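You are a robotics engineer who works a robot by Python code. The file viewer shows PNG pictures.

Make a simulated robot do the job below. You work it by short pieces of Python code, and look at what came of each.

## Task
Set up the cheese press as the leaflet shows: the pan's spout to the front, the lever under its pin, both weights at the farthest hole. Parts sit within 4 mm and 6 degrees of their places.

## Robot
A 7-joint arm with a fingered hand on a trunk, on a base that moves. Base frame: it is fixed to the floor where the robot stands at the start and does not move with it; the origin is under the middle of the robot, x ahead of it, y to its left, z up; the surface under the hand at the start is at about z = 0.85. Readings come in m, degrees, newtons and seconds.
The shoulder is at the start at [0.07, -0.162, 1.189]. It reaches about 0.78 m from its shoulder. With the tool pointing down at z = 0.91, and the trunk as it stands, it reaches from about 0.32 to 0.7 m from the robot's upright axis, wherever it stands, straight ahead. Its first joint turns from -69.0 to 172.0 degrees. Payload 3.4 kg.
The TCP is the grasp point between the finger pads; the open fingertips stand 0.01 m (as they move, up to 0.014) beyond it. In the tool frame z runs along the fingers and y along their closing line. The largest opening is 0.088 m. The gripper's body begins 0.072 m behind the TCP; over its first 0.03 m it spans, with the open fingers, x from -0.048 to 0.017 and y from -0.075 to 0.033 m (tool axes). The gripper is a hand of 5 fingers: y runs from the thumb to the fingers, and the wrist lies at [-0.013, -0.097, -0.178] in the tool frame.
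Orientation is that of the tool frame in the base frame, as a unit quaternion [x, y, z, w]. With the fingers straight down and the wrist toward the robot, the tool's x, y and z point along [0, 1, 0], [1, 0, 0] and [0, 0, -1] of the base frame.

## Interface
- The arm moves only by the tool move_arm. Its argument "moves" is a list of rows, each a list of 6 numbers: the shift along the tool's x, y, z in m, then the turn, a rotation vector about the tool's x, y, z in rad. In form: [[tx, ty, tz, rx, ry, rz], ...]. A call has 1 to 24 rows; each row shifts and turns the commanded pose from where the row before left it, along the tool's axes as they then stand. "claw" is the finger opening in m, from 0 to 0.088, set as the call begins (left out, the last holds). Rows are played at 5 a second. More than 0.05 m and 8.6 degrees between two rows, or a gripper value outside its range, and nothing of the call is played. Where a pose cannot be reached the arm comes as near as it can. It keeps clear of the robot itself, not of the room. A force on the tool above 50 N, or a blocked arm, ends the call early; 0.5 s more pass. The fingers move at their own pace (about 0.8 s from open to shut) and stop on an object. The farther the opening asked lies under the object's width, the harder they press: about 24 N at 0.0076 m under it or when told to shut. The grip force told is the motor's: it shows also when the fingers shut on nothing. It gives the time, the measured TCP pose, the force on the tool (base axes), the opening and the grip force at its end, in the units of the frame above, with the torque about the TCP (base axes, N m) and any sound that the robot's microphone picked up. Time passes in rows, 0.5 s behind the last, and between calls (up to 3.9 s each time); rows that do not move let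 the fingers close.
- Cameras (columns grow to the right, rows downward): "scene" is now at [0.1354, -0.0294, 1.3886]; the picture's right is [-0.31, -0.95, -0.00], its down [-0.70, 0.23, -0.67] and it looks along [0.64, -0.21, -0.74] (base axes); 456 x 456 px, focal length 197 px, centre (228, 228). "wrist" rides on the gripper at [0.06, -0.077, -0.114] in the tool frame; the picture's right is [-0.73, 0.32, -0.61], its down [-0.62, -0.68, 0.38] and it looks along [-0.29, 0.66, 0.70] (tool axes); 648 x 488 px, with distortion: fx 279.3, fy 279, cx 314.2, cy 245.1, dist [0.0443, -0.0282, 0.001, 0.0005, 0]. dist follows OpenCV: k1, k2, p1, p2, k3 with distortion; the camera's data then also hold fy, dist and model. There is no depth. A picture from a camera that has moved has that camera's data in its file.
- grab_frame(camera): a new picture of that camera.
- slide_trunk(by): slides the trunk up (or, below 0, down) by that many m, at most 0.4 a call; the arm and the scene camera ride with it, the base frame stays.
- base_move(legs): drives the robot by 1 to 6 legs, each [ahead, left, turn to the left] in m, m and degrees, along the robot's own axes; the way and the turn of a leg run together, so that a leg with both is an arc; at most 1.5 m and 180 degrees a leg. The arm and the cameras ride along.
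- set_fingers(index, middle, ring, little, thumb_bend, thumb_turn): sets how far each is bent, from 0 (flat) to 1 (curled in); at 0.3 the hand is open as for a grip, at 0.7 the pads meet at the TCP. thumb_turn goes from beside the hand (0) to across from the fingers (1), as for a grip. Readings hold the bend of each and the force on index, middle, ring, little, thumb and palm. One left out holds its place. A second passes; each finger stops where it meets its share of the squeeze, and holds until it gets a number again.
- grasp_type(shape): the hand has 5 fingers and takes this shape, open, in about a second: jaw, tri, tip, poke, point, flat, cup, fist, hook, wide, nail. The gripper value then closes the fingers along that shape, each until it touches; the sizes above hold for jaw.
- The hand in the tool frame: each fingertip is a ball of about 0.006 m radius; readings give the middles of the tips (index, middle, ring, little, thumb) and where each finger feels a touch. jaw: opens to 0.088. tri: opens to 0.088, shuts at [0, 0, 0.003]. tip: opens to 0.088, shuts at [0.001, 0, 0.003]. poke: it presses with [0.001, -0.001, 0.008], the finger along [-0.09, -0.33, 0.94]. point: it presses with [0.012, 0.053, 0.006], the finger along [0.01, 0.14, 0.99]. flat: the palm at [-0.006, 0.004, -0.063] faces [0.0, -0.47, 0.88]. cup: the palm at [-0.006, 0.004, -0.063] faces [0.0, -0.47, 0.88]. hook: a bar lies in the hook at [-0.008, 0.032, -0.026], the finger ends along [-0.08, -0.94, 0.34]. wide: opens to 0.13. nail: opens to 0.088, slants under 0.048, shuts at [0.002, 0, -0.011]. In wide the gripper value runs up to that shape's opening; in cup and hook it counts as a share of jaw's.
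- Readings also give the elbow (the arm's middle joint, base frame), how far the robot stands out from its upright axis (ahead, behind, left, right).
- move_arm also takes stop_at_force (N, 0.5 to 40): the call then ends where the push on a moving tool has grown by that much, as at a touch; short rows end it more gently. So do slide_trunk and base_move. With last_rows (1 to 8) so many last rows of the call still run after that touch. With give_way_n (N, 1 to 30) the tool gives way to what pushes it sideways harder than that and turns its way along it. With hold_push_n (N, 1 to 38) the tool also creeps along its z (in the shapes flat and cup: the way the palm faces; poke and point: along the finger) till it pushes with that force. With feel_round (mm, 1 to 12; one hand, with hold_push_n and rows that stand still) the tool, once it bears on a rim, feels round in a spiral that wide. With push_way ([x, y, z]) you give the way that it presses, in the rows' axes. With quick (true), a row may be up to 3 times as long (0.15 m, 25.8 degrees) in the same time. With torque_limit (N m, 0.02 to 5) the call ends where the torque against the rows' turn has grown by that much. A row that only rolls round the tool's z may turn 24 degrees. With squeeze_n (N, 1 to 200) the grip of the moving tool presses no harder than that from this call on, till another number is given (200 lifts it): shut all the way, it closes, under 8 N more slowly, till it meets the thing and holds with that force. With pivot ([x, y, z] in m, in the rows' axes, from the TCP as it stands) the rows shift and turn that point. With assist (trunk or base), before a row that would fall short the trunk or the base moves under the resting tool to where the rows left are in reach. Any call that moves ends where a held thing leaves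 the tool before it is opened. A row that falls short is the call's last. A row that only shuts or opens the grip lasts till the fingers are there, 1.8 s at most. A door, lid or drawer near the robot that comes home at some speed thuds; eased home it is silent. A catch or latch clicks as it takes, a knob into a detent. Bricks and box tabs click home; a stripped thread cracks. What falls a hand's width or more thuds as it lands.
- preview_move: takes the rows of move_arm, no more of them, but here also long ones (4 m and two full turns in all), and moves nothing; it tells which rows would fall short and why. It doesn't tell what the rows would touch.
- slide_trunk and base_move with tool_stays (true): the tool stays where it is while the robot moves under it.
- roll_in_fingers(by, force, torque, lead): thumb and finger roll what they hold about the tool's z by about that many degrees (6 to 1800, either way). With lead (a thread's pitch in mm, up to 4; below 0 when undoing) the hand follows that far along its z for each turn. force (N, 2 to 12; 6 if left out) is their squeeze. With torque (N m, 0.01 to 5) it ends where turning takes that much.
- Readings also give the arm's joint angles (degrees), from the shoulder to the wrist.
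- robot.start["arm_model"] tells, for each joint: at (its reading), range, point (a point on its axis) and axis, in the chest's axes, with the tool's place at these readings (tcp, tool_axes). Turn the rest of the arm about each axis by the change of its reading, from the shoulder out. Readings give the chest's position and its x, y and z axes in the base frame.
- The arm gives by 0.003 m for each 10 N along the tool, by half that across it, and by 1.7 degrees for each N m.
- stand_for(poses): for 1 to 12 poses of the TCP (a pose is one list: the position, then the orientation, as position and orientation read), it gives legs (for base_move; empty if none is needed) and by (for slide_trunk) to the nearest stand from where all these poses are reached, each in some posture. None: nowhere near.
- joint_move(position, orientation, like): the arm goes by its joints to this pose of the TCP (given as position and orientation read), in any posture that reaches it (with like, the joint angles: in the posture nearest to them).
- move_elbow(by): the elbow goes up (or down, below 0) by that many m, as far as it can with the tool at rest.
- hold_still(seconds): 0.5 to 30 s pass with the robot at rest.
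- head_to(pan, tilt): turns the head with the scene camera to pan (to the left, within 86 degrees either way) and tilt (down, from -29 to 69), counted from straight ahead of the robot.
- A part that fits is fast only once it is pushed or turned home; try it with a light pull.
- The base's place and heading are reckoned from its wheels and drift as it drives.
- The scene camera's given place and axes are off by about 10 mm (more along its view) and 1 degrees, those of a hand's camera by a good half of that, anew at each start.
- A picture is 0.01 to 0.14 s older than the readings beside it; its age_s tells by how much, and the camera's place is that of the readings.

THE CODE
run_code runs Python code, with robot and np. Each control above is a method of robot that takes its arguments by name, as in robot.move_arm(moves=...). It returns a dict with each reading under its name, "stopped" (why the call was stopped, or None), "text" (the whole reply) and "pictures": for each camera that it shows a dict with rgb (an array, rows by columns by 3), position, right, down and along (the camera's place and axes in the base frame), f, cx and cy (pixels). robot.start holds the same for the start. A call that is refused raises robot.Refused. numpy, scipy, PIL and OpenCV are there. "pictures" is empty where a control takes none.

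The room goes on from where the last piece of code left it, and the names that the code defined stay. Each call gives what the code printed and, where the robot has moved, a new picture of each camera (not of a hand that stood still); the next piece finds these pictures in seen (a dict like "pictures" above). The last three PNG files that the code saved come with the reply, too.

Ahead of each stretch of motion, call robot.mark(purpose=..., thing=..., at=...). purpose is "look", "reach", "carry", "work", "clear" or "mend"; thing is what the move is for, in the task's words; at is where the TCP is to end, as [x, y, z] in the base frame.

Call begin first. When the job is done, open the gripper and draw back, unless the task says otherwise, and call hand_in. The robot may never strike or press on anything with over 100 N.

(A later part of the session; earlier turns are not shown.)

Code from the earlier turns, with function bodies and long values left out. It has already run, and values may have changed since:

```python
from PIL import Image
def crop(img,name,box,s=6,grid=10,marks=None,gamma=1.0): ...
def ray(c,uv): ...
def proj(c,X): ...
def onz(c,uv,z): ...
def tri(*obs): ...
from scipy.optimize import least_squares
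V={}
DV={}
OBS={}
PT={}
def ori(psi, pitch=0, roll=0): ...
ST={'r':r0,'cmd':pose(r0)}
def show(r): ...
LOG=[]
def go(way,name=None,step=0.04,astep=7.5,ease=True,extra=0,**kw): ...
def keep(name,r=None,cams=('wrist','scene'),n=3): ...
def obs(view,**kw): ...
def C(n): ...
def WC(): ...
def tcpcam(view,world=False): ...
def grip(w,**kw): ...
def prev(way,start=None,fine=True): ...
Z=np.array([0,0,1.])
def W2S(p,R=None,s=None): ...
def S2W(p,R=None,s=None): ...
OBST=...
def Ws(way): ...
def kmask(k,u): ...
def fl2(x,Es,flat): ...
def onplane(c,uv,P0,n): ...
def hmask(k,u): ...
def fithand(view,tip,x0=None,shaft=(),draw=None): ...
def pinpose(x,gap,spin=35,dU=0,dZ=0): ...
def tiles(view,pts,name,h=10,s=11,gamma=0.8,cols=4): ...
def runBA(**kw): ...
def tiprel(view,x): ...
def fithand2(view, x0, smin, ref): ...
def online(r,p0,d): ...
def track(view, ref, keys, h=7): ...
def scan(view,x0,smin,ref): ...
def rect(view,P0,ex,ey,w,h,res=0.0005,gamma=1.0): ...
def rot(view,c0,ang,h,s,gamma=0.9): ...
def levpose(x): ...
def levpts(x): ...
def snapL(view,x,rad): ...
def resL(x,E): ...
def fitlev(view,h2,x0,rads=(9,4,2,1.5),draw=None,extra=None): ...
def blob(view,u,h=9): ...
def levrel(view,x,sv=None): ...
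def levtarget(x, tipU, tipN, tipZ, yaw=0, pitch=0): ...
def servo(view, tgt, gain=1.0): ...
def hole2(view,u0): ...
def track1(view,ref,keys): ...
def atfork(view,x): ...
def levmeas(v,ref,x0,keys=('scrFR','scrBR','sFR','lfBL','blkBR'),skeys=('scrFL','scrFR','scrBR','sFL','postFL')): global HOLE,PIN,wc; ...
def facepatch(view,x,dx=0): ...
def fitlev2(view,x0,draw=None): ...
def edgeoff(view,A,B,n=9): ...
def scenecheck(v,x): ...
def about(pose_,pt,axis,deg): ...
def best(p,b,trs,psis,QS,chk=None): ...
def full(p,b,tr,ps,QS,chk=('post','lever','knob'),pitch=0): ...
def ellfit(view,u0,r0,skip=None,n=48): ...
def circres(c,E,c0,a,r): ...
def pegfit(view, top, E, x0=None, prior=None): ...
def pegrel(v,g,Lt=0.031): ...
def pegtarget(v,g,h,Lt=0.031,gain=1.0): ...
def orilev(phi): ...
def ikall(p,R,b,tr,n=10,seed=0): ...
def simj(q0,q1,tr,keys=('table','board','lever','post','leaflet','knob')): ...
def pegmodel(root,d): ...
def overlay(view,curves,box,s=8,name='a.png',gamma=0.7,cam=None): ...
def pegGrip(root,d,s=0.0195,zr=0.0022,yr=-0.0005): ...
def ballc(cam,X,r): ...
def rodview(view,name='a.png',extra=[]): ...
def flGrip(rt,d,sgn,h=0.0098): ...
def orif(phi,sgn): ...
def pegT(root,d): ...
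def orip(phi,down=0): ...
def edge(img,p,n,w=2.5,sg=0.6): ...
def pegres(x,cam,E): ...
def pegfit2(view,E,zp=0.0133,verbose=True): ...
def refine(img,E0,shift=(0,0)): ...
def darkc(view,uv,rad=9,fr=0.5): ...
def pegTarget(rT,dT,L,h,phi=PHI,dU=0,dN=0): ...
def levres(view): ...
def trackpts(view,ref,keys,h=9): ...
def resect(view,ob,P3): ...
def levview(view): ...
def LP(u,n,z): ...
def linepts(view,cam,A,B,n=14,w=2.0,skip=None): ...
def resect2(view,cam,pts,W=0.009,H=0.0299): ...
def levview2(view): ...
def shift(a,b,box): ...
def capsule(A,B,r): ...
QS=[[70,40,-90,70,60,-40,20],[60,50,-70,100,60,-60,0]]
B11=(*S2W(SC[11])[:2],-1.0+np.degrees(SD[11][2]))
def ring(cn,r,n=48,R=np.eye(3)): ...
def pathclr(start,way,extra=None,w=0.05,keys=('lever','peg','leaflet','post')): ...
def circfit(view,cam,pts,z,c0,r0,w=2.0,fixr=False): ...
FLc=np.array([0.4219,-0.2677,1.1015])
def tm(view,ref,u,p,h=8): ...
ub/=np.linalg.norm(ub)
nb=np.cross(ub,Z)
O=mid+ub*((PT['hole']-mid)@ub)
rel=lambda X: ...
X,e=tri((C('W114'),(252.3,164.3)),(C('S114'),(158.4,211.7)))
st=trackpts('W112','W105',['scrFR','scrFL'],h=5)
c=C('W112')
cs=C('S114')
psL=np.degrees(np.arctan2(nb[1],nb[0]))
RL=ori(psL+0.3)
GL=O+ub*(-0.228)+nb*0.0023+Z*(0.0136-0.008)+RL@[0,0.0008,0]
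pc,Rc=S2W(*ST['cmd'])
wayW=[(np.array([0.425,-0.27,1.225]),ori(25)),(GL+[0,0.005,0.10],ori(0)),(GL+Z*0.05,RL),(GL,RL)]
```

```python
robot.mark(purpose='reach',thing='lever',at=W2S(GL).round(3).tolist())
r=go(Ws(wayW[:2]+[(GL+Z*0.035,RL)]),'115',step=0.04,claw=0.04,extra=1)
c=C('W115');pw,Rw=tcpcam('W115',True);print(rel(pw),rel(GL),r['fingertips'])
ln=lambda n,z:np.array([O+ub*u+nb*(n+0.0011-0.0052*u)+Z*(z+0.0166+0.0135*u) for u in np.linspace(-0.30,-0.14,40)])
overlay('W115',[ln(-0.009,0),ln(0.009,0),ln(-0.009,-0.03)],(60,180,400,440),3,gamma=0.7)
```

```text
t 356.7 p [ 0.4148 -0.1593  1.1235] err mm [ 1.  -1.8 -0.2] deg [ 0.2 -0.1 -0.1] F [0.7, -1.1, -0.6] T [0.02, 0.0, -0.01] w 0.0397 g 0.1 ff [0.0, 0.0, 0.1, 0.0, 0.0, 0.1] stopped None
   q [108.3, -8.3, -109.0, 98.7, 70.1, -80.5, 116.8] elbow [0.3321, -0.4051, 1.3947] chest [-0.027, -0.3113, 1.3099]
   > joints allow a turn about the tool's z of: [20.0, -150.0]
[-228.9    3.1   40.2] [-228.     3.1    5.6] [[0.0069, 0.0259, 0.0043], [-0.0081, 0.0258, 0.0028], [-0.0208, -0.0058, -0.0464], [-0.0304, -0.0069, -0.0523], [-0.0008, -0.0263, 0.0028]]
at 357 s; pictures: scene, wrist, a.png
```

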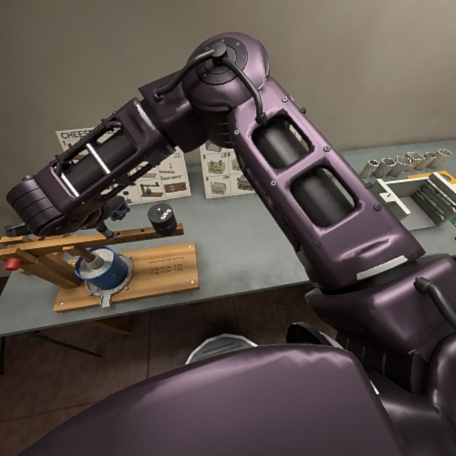

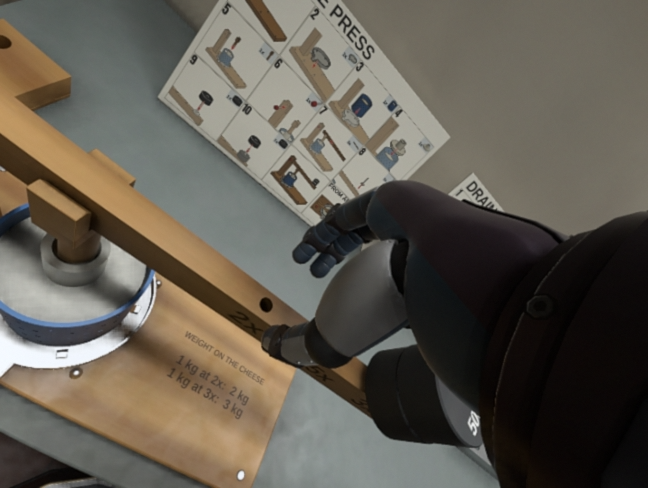

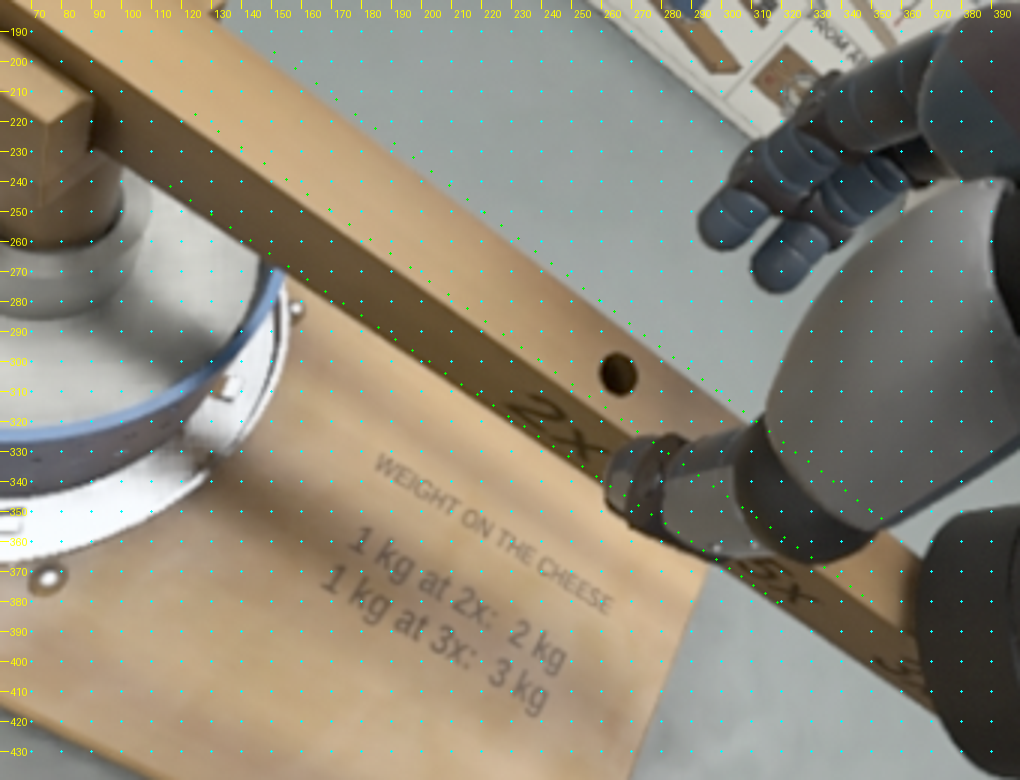

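```python
c=C('W115');ks=['scrFR','sFR','sBR','lfBL','blkBR','f3'];pp={k:proj(c,PT[k]) for k in ks};print(pp)
tiles('W115',pp,'a.png',h=8,s=14)
print(darkc('W115',pp['f3']),darkc('W112',proj(C('W112'),PT['f3'])),darkc('W112',proj(C('W112'),PT['f2'])))
```

```text
{'scrFR': array([240.6047, 473.06  ]), 'sFR': array([ 75.8695, 371.2485]), 'sBR': array([157.3126, 282.1105]), 'lfBL': array([156.7777,  95.7087]), 'blkBR': array([70.8192, 74.3687]), 'f3': array([267.0986, 302.7718])}
(array([265.444 , 304.5632]), np.int64(140)) (array([259.6076, 180.4081]), np.int64(60)) (array([255.6004, 238.8363]), np.int64(84))
at 357 s; pictures: a.png
```

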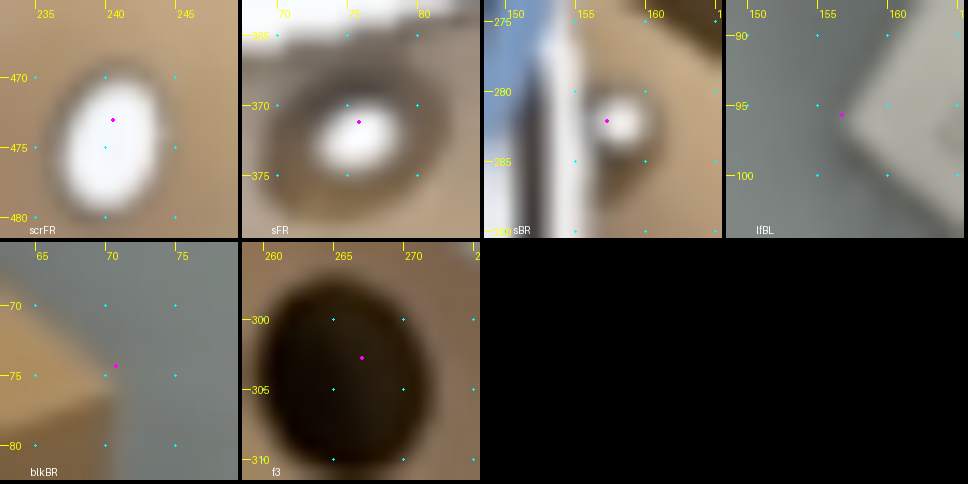

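```python
obs('W115',scrFR=(240.2,474.9),sFR=(75.6,372.5),sBR=(157.9,282.7),lfBL=(156.8,96.3),blkBR=(70.9,75.6),g3=darkc('W115',(265.7,304.2),rad=11)[0])
obs('W114',g3=(233.0,122.1),gtop=(257.4,158.1),gTF=(218.6,219.4),gTB=(233.6,223.4),gBF=(209.1,230.0))
obs('S114',g3=(117.1,233.1),gtop=(157.5,208.8),gTF=(181.7,227.9),gTB=(181.0,222.2),gBF=(183.3,234.3))
runBA(verbose=False);wc=WC()
for k in('g3','gtop','gTF','gTB','gBF'): print(k,rel(PT[k]),{v:(proj(C(v),PT[k])-uv).round(1).tolist() for v,uv in OBS[k].items()})
print(DV['W115'],DV['W114'],rel(tcpcam('W115',True)[0]))
```

```text
g3 [-225.2    2.3   12. ] {'W115': [0.1, -0.1], 'W114': [-0.0, 0.0], 'S114': [-0.1, 0.5]}
gtop [-339.8    4.    80.2] {'W114': [-0.0, 0.0], 'S114': [-0.0, -0.0]}
gTF [-379.1   -5.7   10.7] {'W114': [-0.0, 0.0], 'S114': [-0.1, -0.1]}
gTB [-378.4   11.9   10. ] {'W114': [0.1, -0.0], 'S114': [0.1, 0.1]}
gBF [-377.9   -5.2  -19.5] {'W114': [-0.0, 0.0], 'S114': [-0.0, -0.0]}
[ 0.0008  0.0002  0.0002  0.0005 -0.0002  0.001 ] [-0.0008  0.      0.0001  0.0001  0.0002  0.0016] [-228.4    4.    40.4]
at 357 s; pictures: none, as the robot has not moved
```

```python
GL=O+ub*(-0.228)+nb*0.0023+Z*(0.012-0.008)+RL@[0,0.0008,0]
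pc,Rc=servo('W115',(GL,RL))
r=go(Ws([(pc,Rc)]),step=0.012,stop_at_force=5)
if not r['stopped']:
    r=robot.move_arm(moves=[[0]*6]*3,claw=0.0);ST['r']=r;LOG.append(r);show(r)
    keep('116',n=3)
    print('weights shift',shift('S114','S116',(148,200,178,232)),'board',shift('S114','S116',(140,250,200,290)))
```

```text
t 358.6 p [ 0.4122 -0.1571  1.0867] err mm [-0.7 -0.1 -0.6] deg [0.1 0.3 0.1] F [0.8, -0.1, 1.0] T [0.01, 0.02, -0.03] w 0.0397 g 0.0 ff [0.0, 0.1, 0.1, 0.1, 0.0, 0.1] stopped None
   q [103.0, -9.6, -111.6, 97.7, 65.4, -80.5, 118.8] elbow [0.3377, -0.3984, 1.3693] chest [-0.0278, -0.3106, 1.3128]
   > joints allow a turn about the tool's z of: [20.0, -70.0]
t 360.8 p [ 0.4121 -0.1599  1.0858] err mm [-0.8 -2.9 -1.5] deg [ 0.1  0.3 -0.1] F [1.4, -1.6, -0.1] T [-0.05, -0.01, -0.11] w 0.0098 g 24.1 ff [15.7, 9.2, 0.0, 0.0, 22.8, 0.1] stopped None
   q [103.1, -9.6, -111.6, 97.6, 65.5, -80.7, 118.9] elbow [0.3377, -0.3984, 1.3693] chest [-0.0275, -0.311, 1.3127]
   > mean force: [0.67, -0.54, 0.18]
   > touch: [[0.013, 0.0065, 0.0031], [-0.0089, 0.0052, 0.0022], -, -, [0.0014, -0.0111, 0.0029]]
   > joints allow a turn about the tool's z of: [20.0, -70.0]
weights shift [0.12 0.91] board [0.1  0.12]
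at 361 s; pictures: scene, wrist
```

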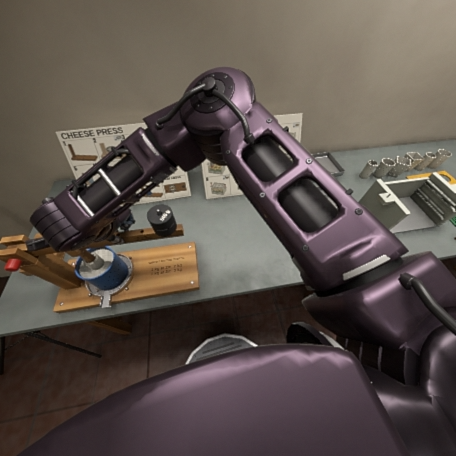

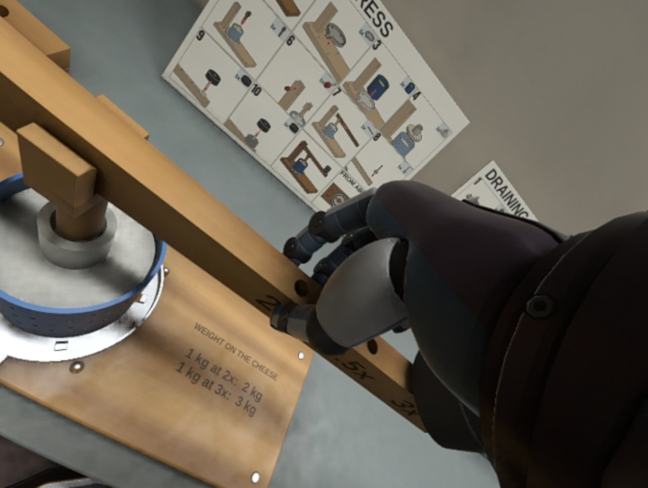

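```python
pc,Rc=S2W(*ST['cmd'])
robot.mark(purpose='work',thing='lever',at=W2S(pc-nb*0.001).round(3).tolist())
r=go(Ws([(pc+Z*0.0055-nb*0.0008,Rc)]),step=0.002,ease=False,extra=2)
keep('117',n=3)
print('weights shift',shift('S114','S117',(148,200,178,232)),'board',shift('S114','S117',(140,250,200,290)))
Image.fromarray(np.r_[V['W116']['rgb'][60:380,:420],V['W117']['rgb'][60:380,:420]]).resize((840,1280),Image.BICUBIC).save('a.png')
```

```text
t 361.9 p [ 0.411  -0.1585  1.0909] err mm [-1.1 -1.6 -1.9] deg [0.1 0.3 0.1] F [1.5, -0.3, -11.1] T [-0.06, -0.05, -0.06] w 0.0087 g 23.9 ff [12.5, 9.0, 0.0, 0.0, 20.4, 0.0] stopped None
   q [103.4, -9.5, -111.2, 98.3, 65.7, -81.1, 119.0] elbow [0.3349, -0.3971, 1.3753] chest [-0.0264, -0.3093, 1.3125]
   > mean force: [0.72, -0.69, -10.23]
   > touch: [[0.0115, 0.0072, 0.0039], [-0.0059, 0.0072, 0.0027], -, -, [0.0013, -0.0103, 0.0026]]
   > joints allow a turn about the tool's z of: [20.0, -70.0]
weights shift [0.23 1.53] board [0.38 0.25]
at 362 s; pictures: scene, wrist, a.png
```

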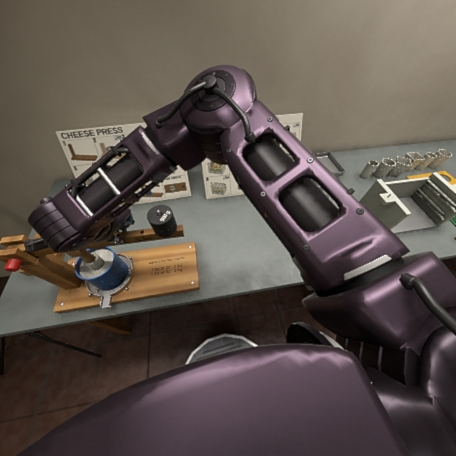

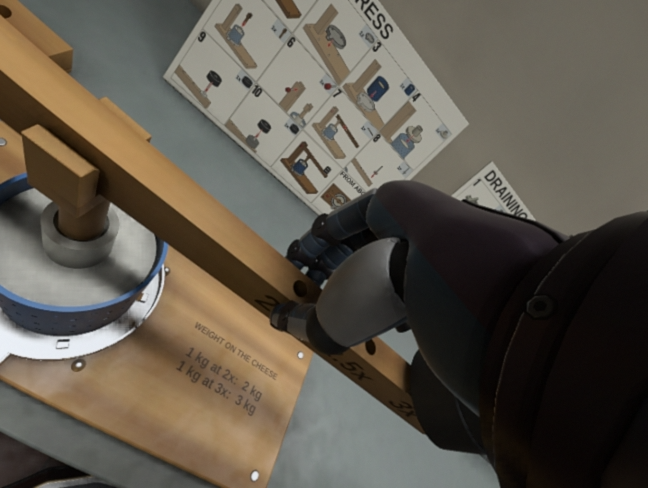

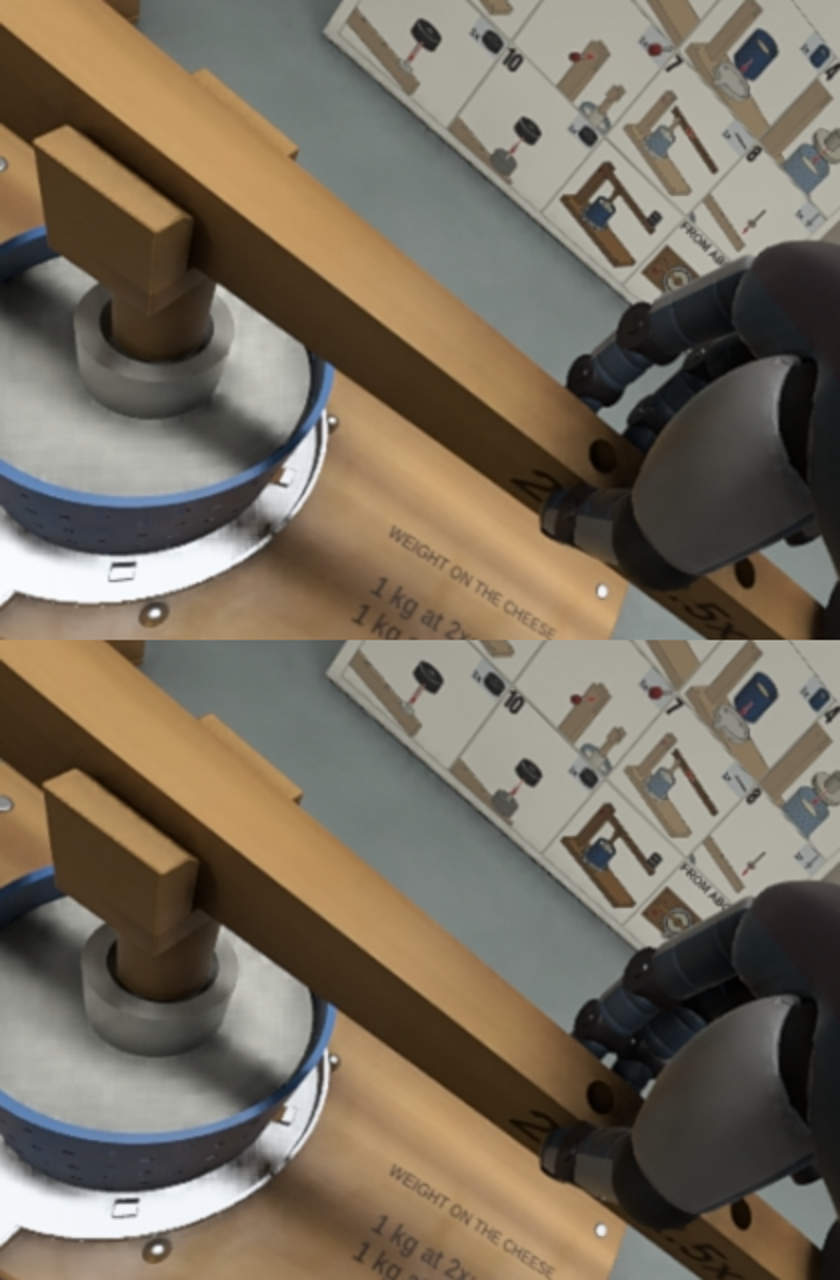

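```python
def addstatic(v):
    st=trackpts(v,'W115',['scrFR','sFR','sBR','lfBL','blkBR'],h=6);obs(v,**st);return st
for v in('W116','W117'): addstatic(v)
runBA(verbose=False);wc=WC()
for v in('W116','W117'): print(v,{k:(proj(C(v),PT[k])-OBS[k][v]).round(1).tolist() for k in OBS if v in OBS[k]},DV[v].round(4),rel(tcpcam(v,True)[0]))
tiles('W115',{'a':(27,186),'b':(41,179),'c':(92,213),'d':(76,220)},'a.png',h=8,s=14)
tiles('W117',{'a':(22,133),'b':(38,124.5),'c':(99,171),'d':(81,179)},'b.png',h=8,s=14)
for v,u in(('W115',(265.7,304.2)),('W116',(301,288)),('W117',(300,289))):
    uu=darkc(v,u,rad=11)[0];print(v,[rel(onz(C(v),uu,O[2]+z)).tolist() for z in(0.012,0.013,0.014)])
```

```text
W116 {'sBR': [-0.6, 0.3], 'sFR': [-0.0, 0.1], 'scrFR': [0.3, -0.2], 'lfBL': [0.2, -0.1], 'blkBR': [0.1, -0.2]} [-0.0004  0.0006  0.0004  0.0008 -0.0004  0.0007] [-228.5    2.5    3.6]
W117 {'sBR': [-0.7, 0.2], 'sFR': [-0.0, 0.1], 'scrFR': [0.3, -0.2], 'lfBL': [0.0, 0.1], 'blkBR': [0.3, -0.2]} [-0.0004  0.0005 -0.0001  0.0005  0.0002  0.0001] [-228.4    1.2    5.6]
W115 [[-225.2, 2.2, 12.0], [-224.8, 1.7, 13.0], [-224.5, 1.1, 14.0]]
W116 [[-226.8, 1.1, 12.0], [-226.3, 0.4, 13.0], [-225.8, -0.3, 14.0]]
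W117 [[-227.3, 0.2, 12.0], [-226.8, -0.5, 13.0], [-226.3, -1.1, 14.0]]
at 362 s; pictures: a.png, b.png
```

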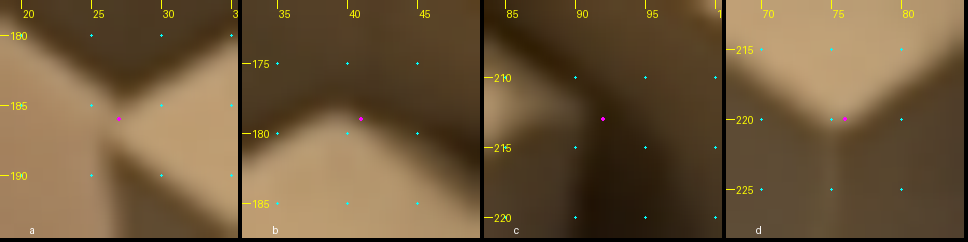

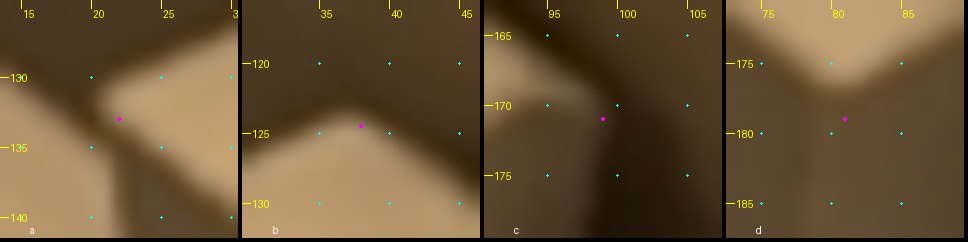

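```python
for v,pts in(('W115',[(25,186.2),(39.7,178),(75.2,221.2)]),('W117',[(20,131.5),(37.3,123),(80.5,177.3)])):
    print(v,[rel(onz(C(v),u,1.0895))[:2].tolist() for u in pts])
print([rel(tri((C('W115'),a_),(C('W112'),b_))[0]) for a_,b_ in(((25,186.2),(245.3,81.3)),((39.7,178),(251.8,85)),((75.2,221.2),(243.5,96.5)))])
crop(V['W117']['rgb'],'a.png',(255,255,400,375),7,gamma=0.6)
```

```text
W115 [[-102.0, -17.6], [-102.0, -10.7], [-125.5, -17.8]]
W117 [[-101.9, -19.0], [-101.6, -12.1], [-125.3, -19.2]]
[array([-102.3,  -17.7,    7.1]), array([-102.5,  -10.9,    7.6]), array([-125.6,  -17.6,    6.6])]
at 362 s; pictures: a.png
```

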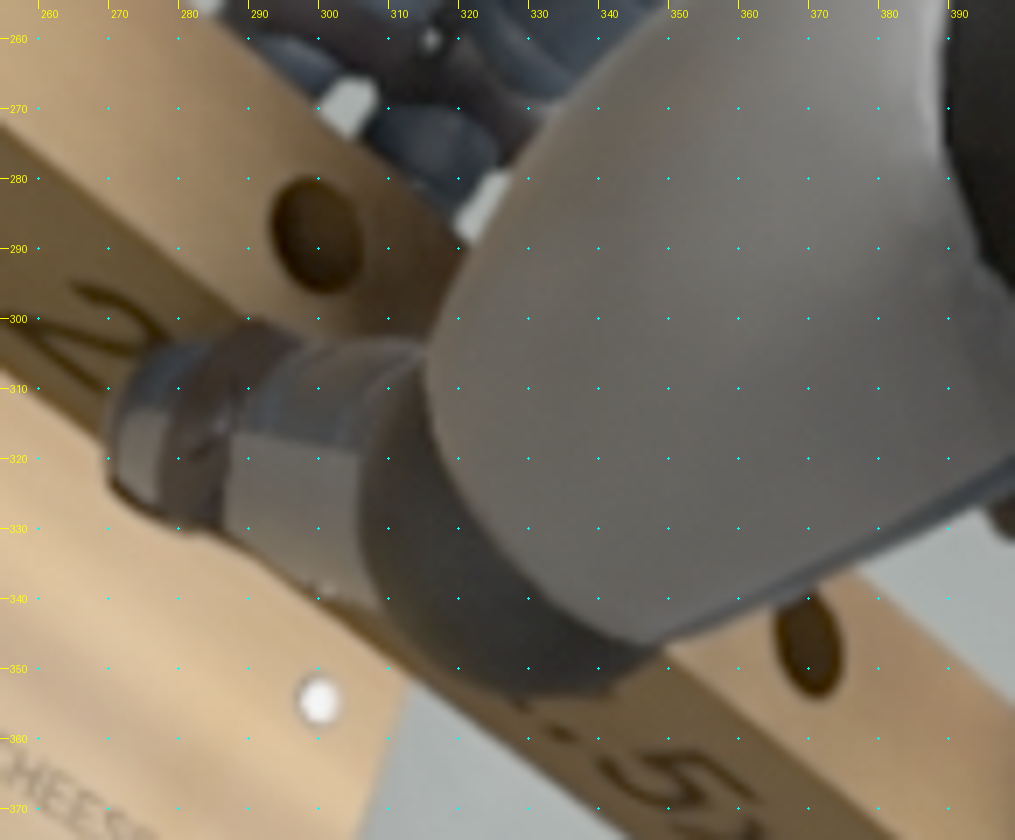

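```python
pc,Rc=S2W(*ST['cmd'])
r=go(Ws([(pc+Z*0.0035+ub*0.0008+nb*0.0002,Rc)]),step=0.002,ease=False,extra=1);keep('118',n=2)
pc,Rc=S2W(*ST['cmd'])
r=go(Ws([(pc-Z*0.009,Rc)]),step=0.003,ease=False,extra=2);keep('119',n=3)
for v in('W118','W119'): addstatic(v)
runBA(verbose=False);wc=WC()
PT['_a']=onz(C('W117'),(80.5,177.3),1.0895);OBS['_a']={'W117':np.array([80.5,177.3])}
for v in('W118','W119'):
    u=trackpts(v,'W117',['_a'],h=7)['_a'];uu=darkc(v,(300,288.5),rad=11)[0]
    print(v,'fork',rel(onz(C(v),u,1.0895))[:2],'tcp',rel(tcpcam(v,True)[0]),'f3',[rel(onz(C(v),uu,O[2]+z)).tolist() for z in(0.012,0.014)])
OBS.pop('_a');PT.pop('_a')
print('weights shift',shift('S114','S119',(148,200,178,232)),'board',shift('S114','S119',(140,250,200,290)))
```

```text
t 363.0 p [ 0.4126 -0.1567  1.0925] err mm [ 0.2 -0.6 -3.8] deg [0.1 0.3 0.1] F [-0.5, -2.9, -10.9] T [-0.02, -0.04, 0.01] w 0.0093 g 23.6 ff [13.3, 8.2, 0.0, 0.1, 21.4, 0.0] stopped None
   q [103.7, -9.5, -110.8, 97.9, 66.0, -81.1, 118.4] elbow [0.3333, -0.3985, 1.376] chest [-0.0267, -0.3098, 1.3126]
   > touch: [[0.0081, 0.0065, 0.0042], [-0.0057, 0.007, 0.0034], -, -, [0.0017, -0.0113, 0.0019]]
   > joints allow a turn about the tool's z of: [20.0, -70.0]
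t 364.1 p [ 0.4131 -0.1572  1.0905] err mm [ 0.7 -1.1  3.2] deg [ 0.3 -0.1  0.1] F [0.2, -1.9, 5.5] T [-0.01, -0.02, 0.01] w 0.0101 g 23.9 ff [14.5, 9.8, 0.0, 0.0, 24.8, 0.0] stopped None
   q [103.1, -9.6, -111.1, 97.4, 65.3, -80.8, 118.5] elbow [0.3381, -0.3981, 1.3718] chest [-0.0285, -0.3106, 1.313]
   > mean force: [-0.65, -2.85, 4.66]
   > touch: [[0.0073, 0.0076, 0.003], [-0.009, 0.0072, 0.0026], -, -, [0.0006, -0.0112, 0.0014]]
   > joints allow a turn about the tool's z of: [20.0, -70.0]
W118 fork [-125.   -18.5] tcp [-227.5    2.4    9.4] f3 [[-227.3, 3.1, 12.0], [-226.4, 1.7, 14.0]]
W119 fork [-124.9  -18.7] tcp [-226.7    2.4    7.4] f3 [[-226.9, 2.1, 12.0], [-225.9, 0.7, 14.0]]
weights shift [0.05 0.69] board [0.1  0.02]
at 364 s; pictures: scene, wrist
```

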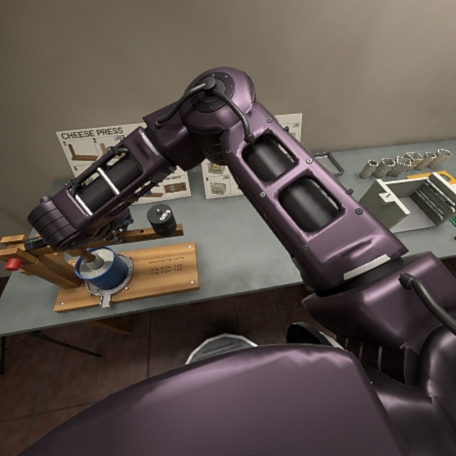

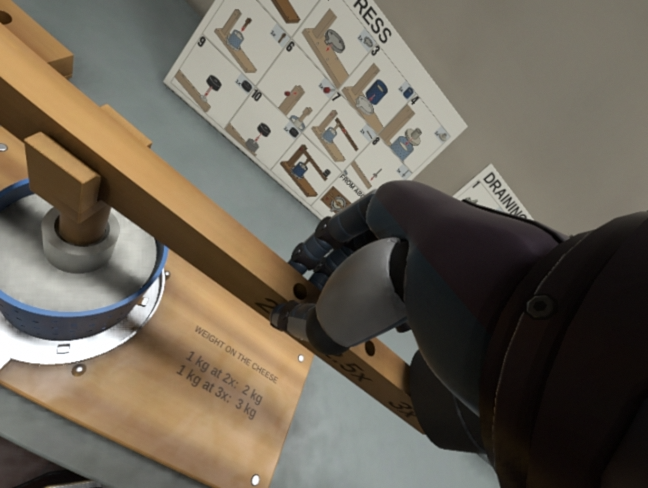

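```python
def rshift(a,b):
    base=shift(a,b,(140,250,200,290));base2=shift(a,b,(285,185,345,220))
    print(a,b,'board',base,'tray',base2,'weights',shift(a,b,(148,200,178,226)),'lever end',shift(a,b,(175,219,187,238)),'knob',shift(a,b,(2,255,24,274)))
for v in('S115','S116','S117','S118','S119'): rshift('S114',v)
cs=C('S114')
for nm,X in(('w',PT['gtop']-Z*0.02),('end',(PT['gTF']+PT['gBF'])/2)):
    print(nm,[(proj(cs,X+d*0.001)-proj(cs,X)).round(3).tolist() for d in(ub,nb,Z)])
def levfit(view,us=(-0.29,-0.14)):
    c=C(view);img=V[view]['rgb']
    def L(x,u,n,z):
        a=x[2];return O+ub*u+nb*(x[0]+x[3]*(u+0.228)+n*np.cos(a)+z*np.sin(a))+Z*(x[1]+x[4]*(u+0.228)+z*np.cos(a)-n*np.sin(a))
    x=np.array([0.002,0.0125,0,-0.005,0.015]);eds={'tf':(-0.009,0),'tb':(0.009,0),'bf':(-0.009,-0.0299)}
    rng={'tf':[(-0.21,-0.135),(-0.095,-0.07)],'tb':[(-0.205,-0.135),(-0.095,-0.075)],'bf':[(-0.21,-0.135),(-0.30,-0.275)]}
    for it in range(2):
        ob={k:sum([linepts(view,c,L(x,a,*eds[k]),L(x,b,*eds[k]),n=10,w=4 if it==0 else 2) for a,b in rng[k]],[]) for k in eds}
        def f(x):
            res=[]
            for k in eds:
                n=np.cross(L(x,-0.3,*eds[k])-c['position'],L(x,-0.1,*eds[k])-c['position']);n/=np.linalg.norm(n);res+=[ray(c,u)[1]@n*290/0.3 for u in ob[k]]
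            return np.r_[res,x[2]/0.03,(x[1]-x[4]*(-0.228)-0.0165)/0.002,x[3]/0.03]
        s=least_squares(f,x,x_scale=0.001,loss='soft_l1');x=s.x
    print(view,'N,z at grip',(x[:2]*1000).round(1),'roll deg',np.degrees(x[2]).round(1),'slopes',x[3:].round(4),'rms',np.sqrt((s.fun[:-3]**2).mean()).round(1))
for v in('W115','W116','W117','W118','W119'): levfit(v)
```

```text
S114 S115 board [0.28 0.  ] tray [-0.07  0.02] weights [0.82 0.03] lever end [0.51 0.06] knob [ 0.42 -0.01]
S114 S116 board [0.1  0.12] tray [0.02 0.04] weights [0.17 0.96] lever end [0.25 0.8 ] knob [0.69 0.4 ]
S114 S117 board [0.38 0.25] tray [-0.    0.16] weights [0.1  0.64] lever end [0.44 1.62] knob [0.64 0.57]
S114 S118 board [0.09 0.12] tray [0.01 0.01] weights [0.02 0.79] lever end [0.08 0.54] knob [0.49 0.59]
S114 S119 board [0.1  0.02] tray [0.04 0.08] weights [0.1  0.72] lever end [0.08 0.68] knob [1.   0.08]
w [[-0.448, 0.057], [0.008, -0.34], [-0.121, -0.273]]
end [[-0.397, 0.055], [-0.017, -0.323], [-0.072, -0.217]]
W115 N,z at grip [ 2.5 11.6] roll deg -0.3 slopes [-0.0121  0.02  ] rms 0.7
W116 N,z at grip [ 0.4 12.6] roll deg -0.5 slopes [-0.0052  0.0144] rms 0.3
W117 N,z at grip [-0.5 12.8] roll deg -0.5 slopes [0.0007 0.013 ] rms 0.2
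W118 N,z at grip [ 0.7 12.8] roll deg -0.3 slopes [-0.0048  0.0149] rms 0.2
W119 N,z at grip [ 0.6 12.6] roll deg -0.3 slopes [-0.0056  0.0151] rms 0.2
at 364 s; pictures: none, as the robot has not moved
```

```python
pc,Rc=S2W(*ST['cmd'])
wayW=[(pc+Z*0.06,Rc),(pc+[-0.005,0.0,0.125],ori(3)),(np.array([0.405,-0.28,1.24]),ori(30)),(np.array([0.395,-0.43,1.24]),ori(55))]
print(pathclr((pc,Rc),wayW,w=0.05,keys=('peg','wts','post','knob','leaflet')))
robot.mark(purpose='clear',thing='lever',at=W2S(wayW[-1][0]).round(3).tolist())
if prev(Ws(wayW)):
    r=grip(0.05)
    r=go(Ws(wayW),step=0.035,extra=1);keep('120',n=5)
    rshift('S114','S120')
    Image.fromarray(V['W120']['rgb']).resize((1296,976),Image.BICUBIC).save('c.png')
    crop(V['S120']['rgb'],'a.png',(0,190,215,325),6,gamma=0.8,grid=0)
```

```text
{'peg': (0.059, 0, np.float64(0.0), 28), 'wts': (0.035, 0, np.float64(0.3), 19), 'post': (0.152, 0, np.float64(0.0), 43), 'knob': (0.17, 0, np.float64(0.0), 43), 'leaflet': (0.281, 0, np.float64(0.0), 4)}
11 rows: every row is in reach
t 366.7 p [ 0.4143 -0.1562  1.0915] err mm [ 1.9 -0.1  4.2] deg [ 0.4 -0.   0.1] F [-0.1, -0.2, 0.2] T [-0.01, 0.03, 0.0] w 0.0492 g 0.0 ff [0.0, 0.1, 0.0, 0.0, 0.0, 0.0] stopped None
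   q [103.1, -9.6, -111.0, 97.3, 65.3, -80.8, 118.3] elbow [0.3381, -0.3981, 1.3718] chest [-0.0265, -0.3111, 1.3126]
   > mean force: [-0.47, -0.67, -0.25]
   > joints allow a turn about the tool's z of: [20.0, -70.0]
   tips [[0.0082, 0.0313, 0.0032], [-0.0072, 0.0305, 0.0031], [-0.0213, -0.0062, -0.0456], [-0.0311, -0.0071, -0.0529], [0.0004, -0.0327, 0.0025]] [0.47, 0.48, 0.95, 0.97, 0.48, 1.0]
t 369.9 p [ 0.367  -0.4288  1.2404] err mm [-3.9 -0.6  0.4] deg [ 0.4  0.1 -0. ] F [-0.3, -1.0, -0.2] T [0.01, 0.01, -0.02] w 0.0492 g 0.2 ff [0.0, 0.1, 0.1, 0.0, 0.0, 0.0] stopped None
   q [120.4, 62.5, -102.1, 128.2, 103.1, -56.7, 12.0] elbow [0.1833, -0.7338, 1.3915] chest [-0.0283, -0.3127, 1.3129]
   > joints allow a turn about the tool's z of: [150.0, -80.0]
S114 S120 board [0.06 0.2 ] tray [-0.14  0.33] weights [0.08 0.88] lever end [0.17 1.1 ] knob [0.9  0.43]
at 370 s; pictures: scene, wrist, c.png, a.png
```

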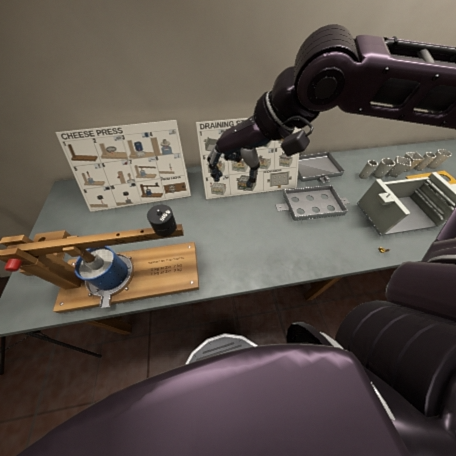

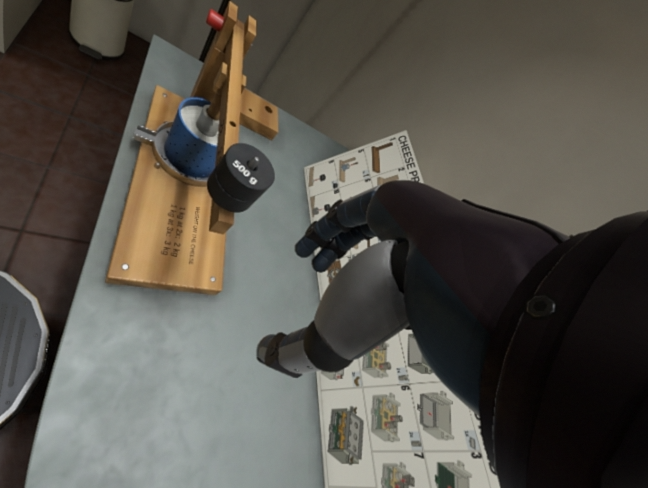

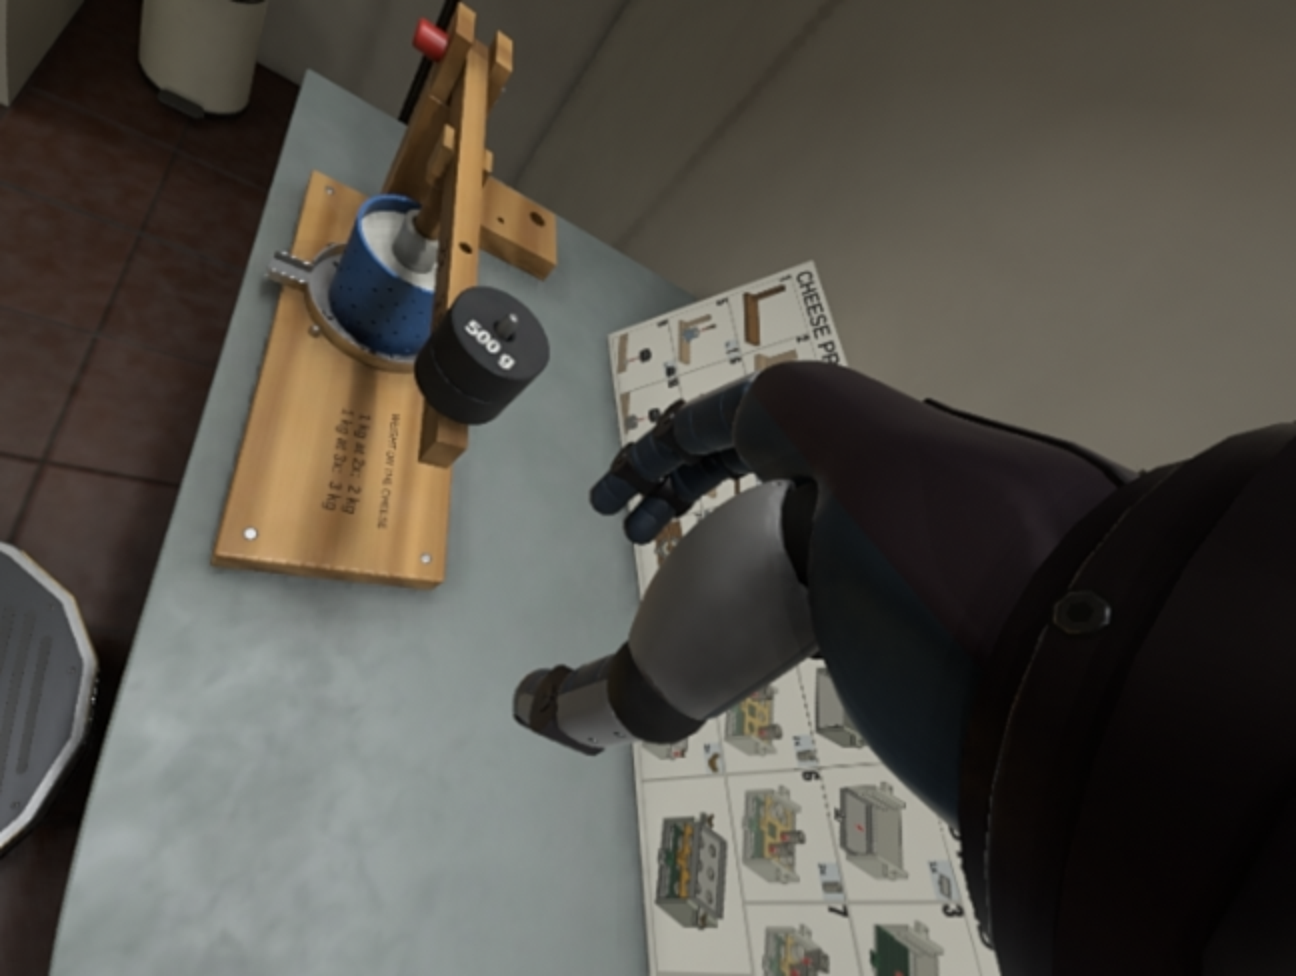

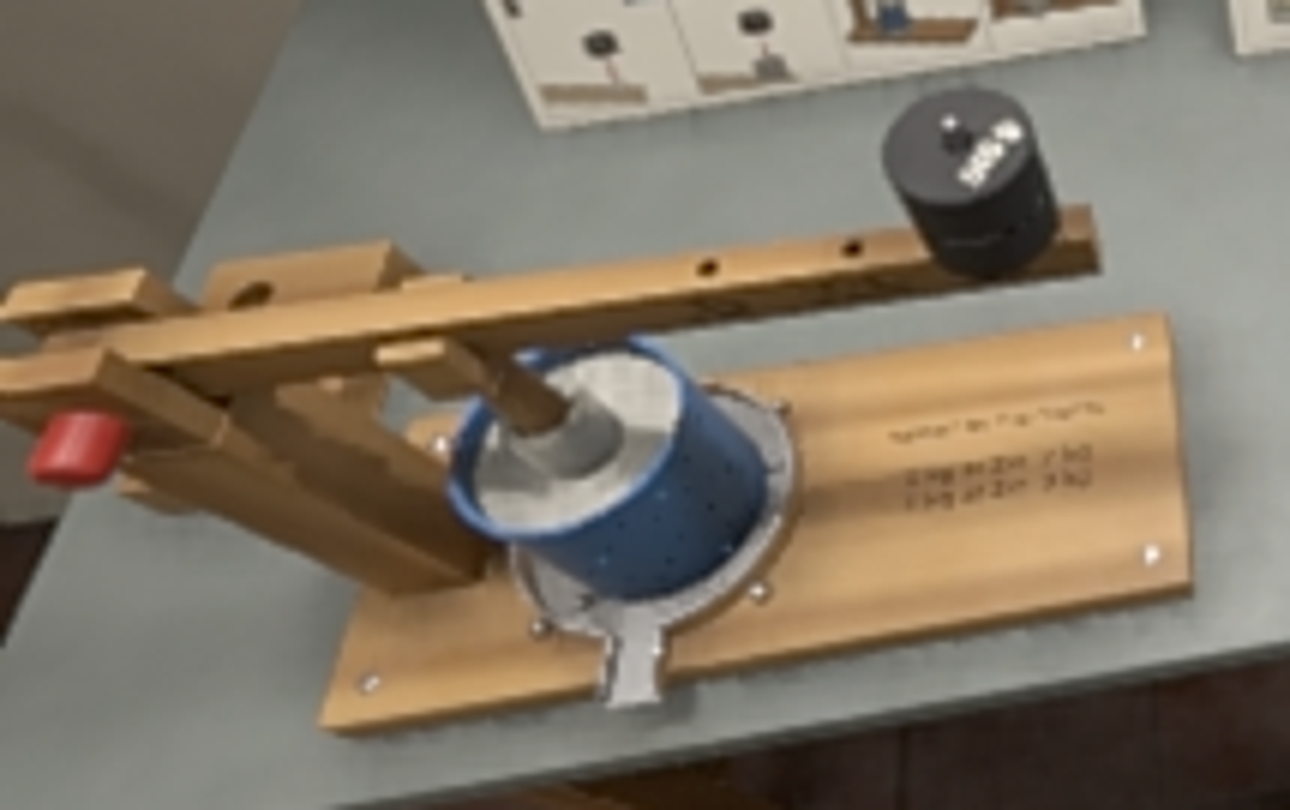

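```python
obs('W120',**trackpts('W120','W114',['scrFR','scrBR','scrFL','postFR','postBR','postBL','sFR'],h=5))
obs('S120',**trackpts('S120','S114',['scrFR','scrBR','scrFL','sFR','sFL','sBR'],h=4))
a_=trackpts('W120','W114',['g3','gtop','gTF','gTB','gBF'],h=5);b_=trackpts('S120','S114',['g3','gtop','gTF','gTB','gBF'],h=4)
runBA(verbose=False)
for k in a_:
    X,e=tri((C('W120'),a_[k]),(C('S120'),b_[k]));print(k,'before',rel(PT[k]),'now',rel(X),e)
print('knob vs post (wrist px)',shift('W114','W120',(204,4,224,30)),shift('W114','W120',(228,4,258,36)))
crop(V['W120']['rgb'],'a.png',(120,0,290,235),4,gamma=0.8,grid=0)
```

```text
g3 before [-225.2    2.2   12.1] now [-225.4    1.8   12.6] [array([ 0.1, -0. ]), array([0., 0.])]
gtop before [-339.8    3.9   80.2] now [-339.7    2.7   80.4] [array([ 0.2, -0.1]), array([0. , 0.1])]
gTF before [-379.1   -5.8   10.8] now [-379.1   -7.3   10.3] [array([-0.2,  0.1]), array([-0.1, -0.1])]
gTB before [-378.4   11.8   10.1] now [-378.3   10.4   10.3] [array([ 0.4, -0.2]), array([0.1, 0.2])]
gBF before [-377.8   -5.3  -19.5] now [-377.7   -6.6  -19.4] [array([ 0.1, -0.1]), array([0., 0.])]
knob vs post (wrist px) [-0.48  2.79] [-0.4   0.91]
at 370 s; pictures: a.png
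```

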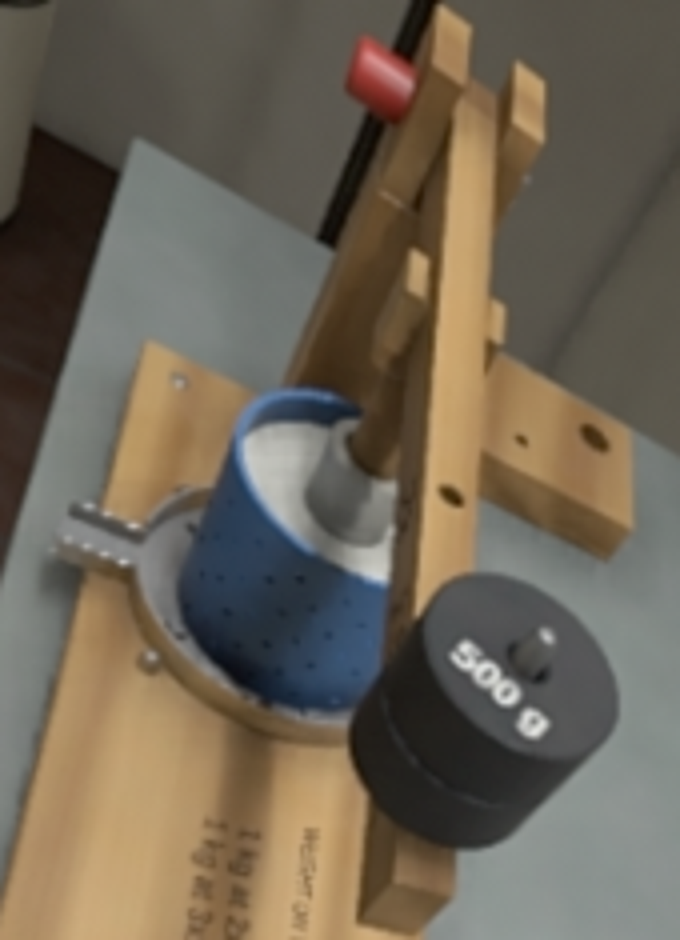

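```python
OBS['_k']={'W114':np.array([214.,16.])};PT['_k']=onplane(C('W114'),(214,16),O,ub)
print(trackpts('W120','W114',['_k'],h=7)['_k']-proj(C('W120'),PT['_k']));OBS.pop('_k');PT.pop('_k')
Image.fromarray(np.concatenate([V[v]['rgb'][0:70,195:265] for v in('W114','W120')],1)).resize((1260,630),Image.BICUBIC).save('a.png')
```

```text
[ 0.0868 -0.0551]
at 370 s; pictures: a.png
```

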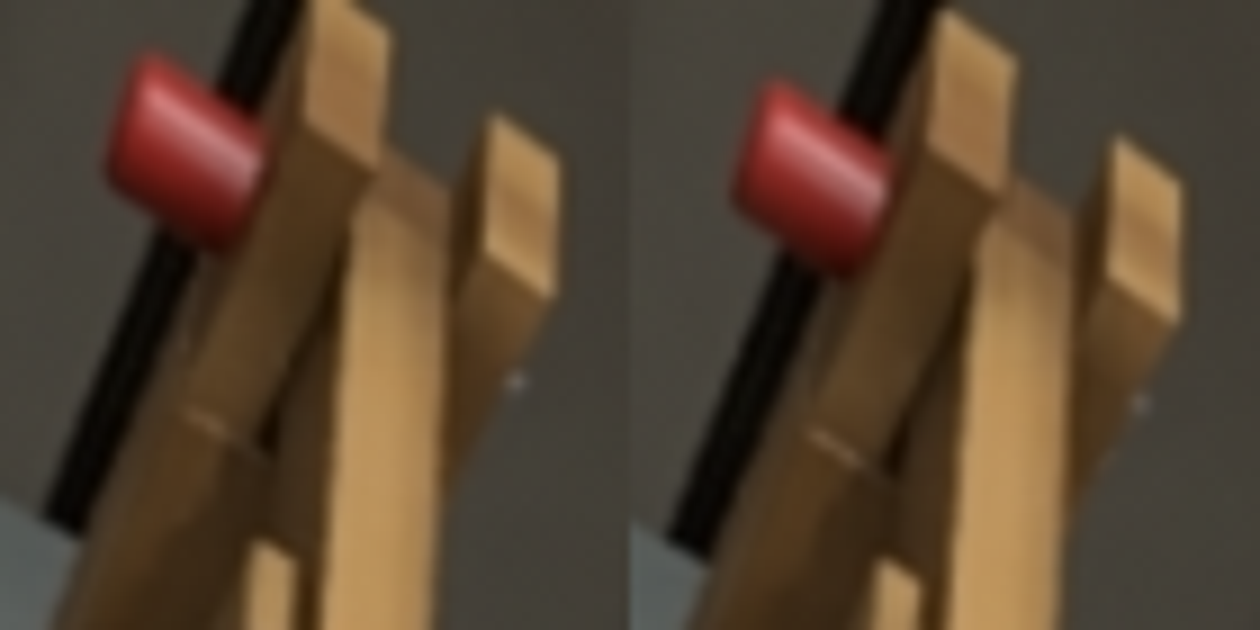

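Request:
hand_in()

```text
Handed in.
```

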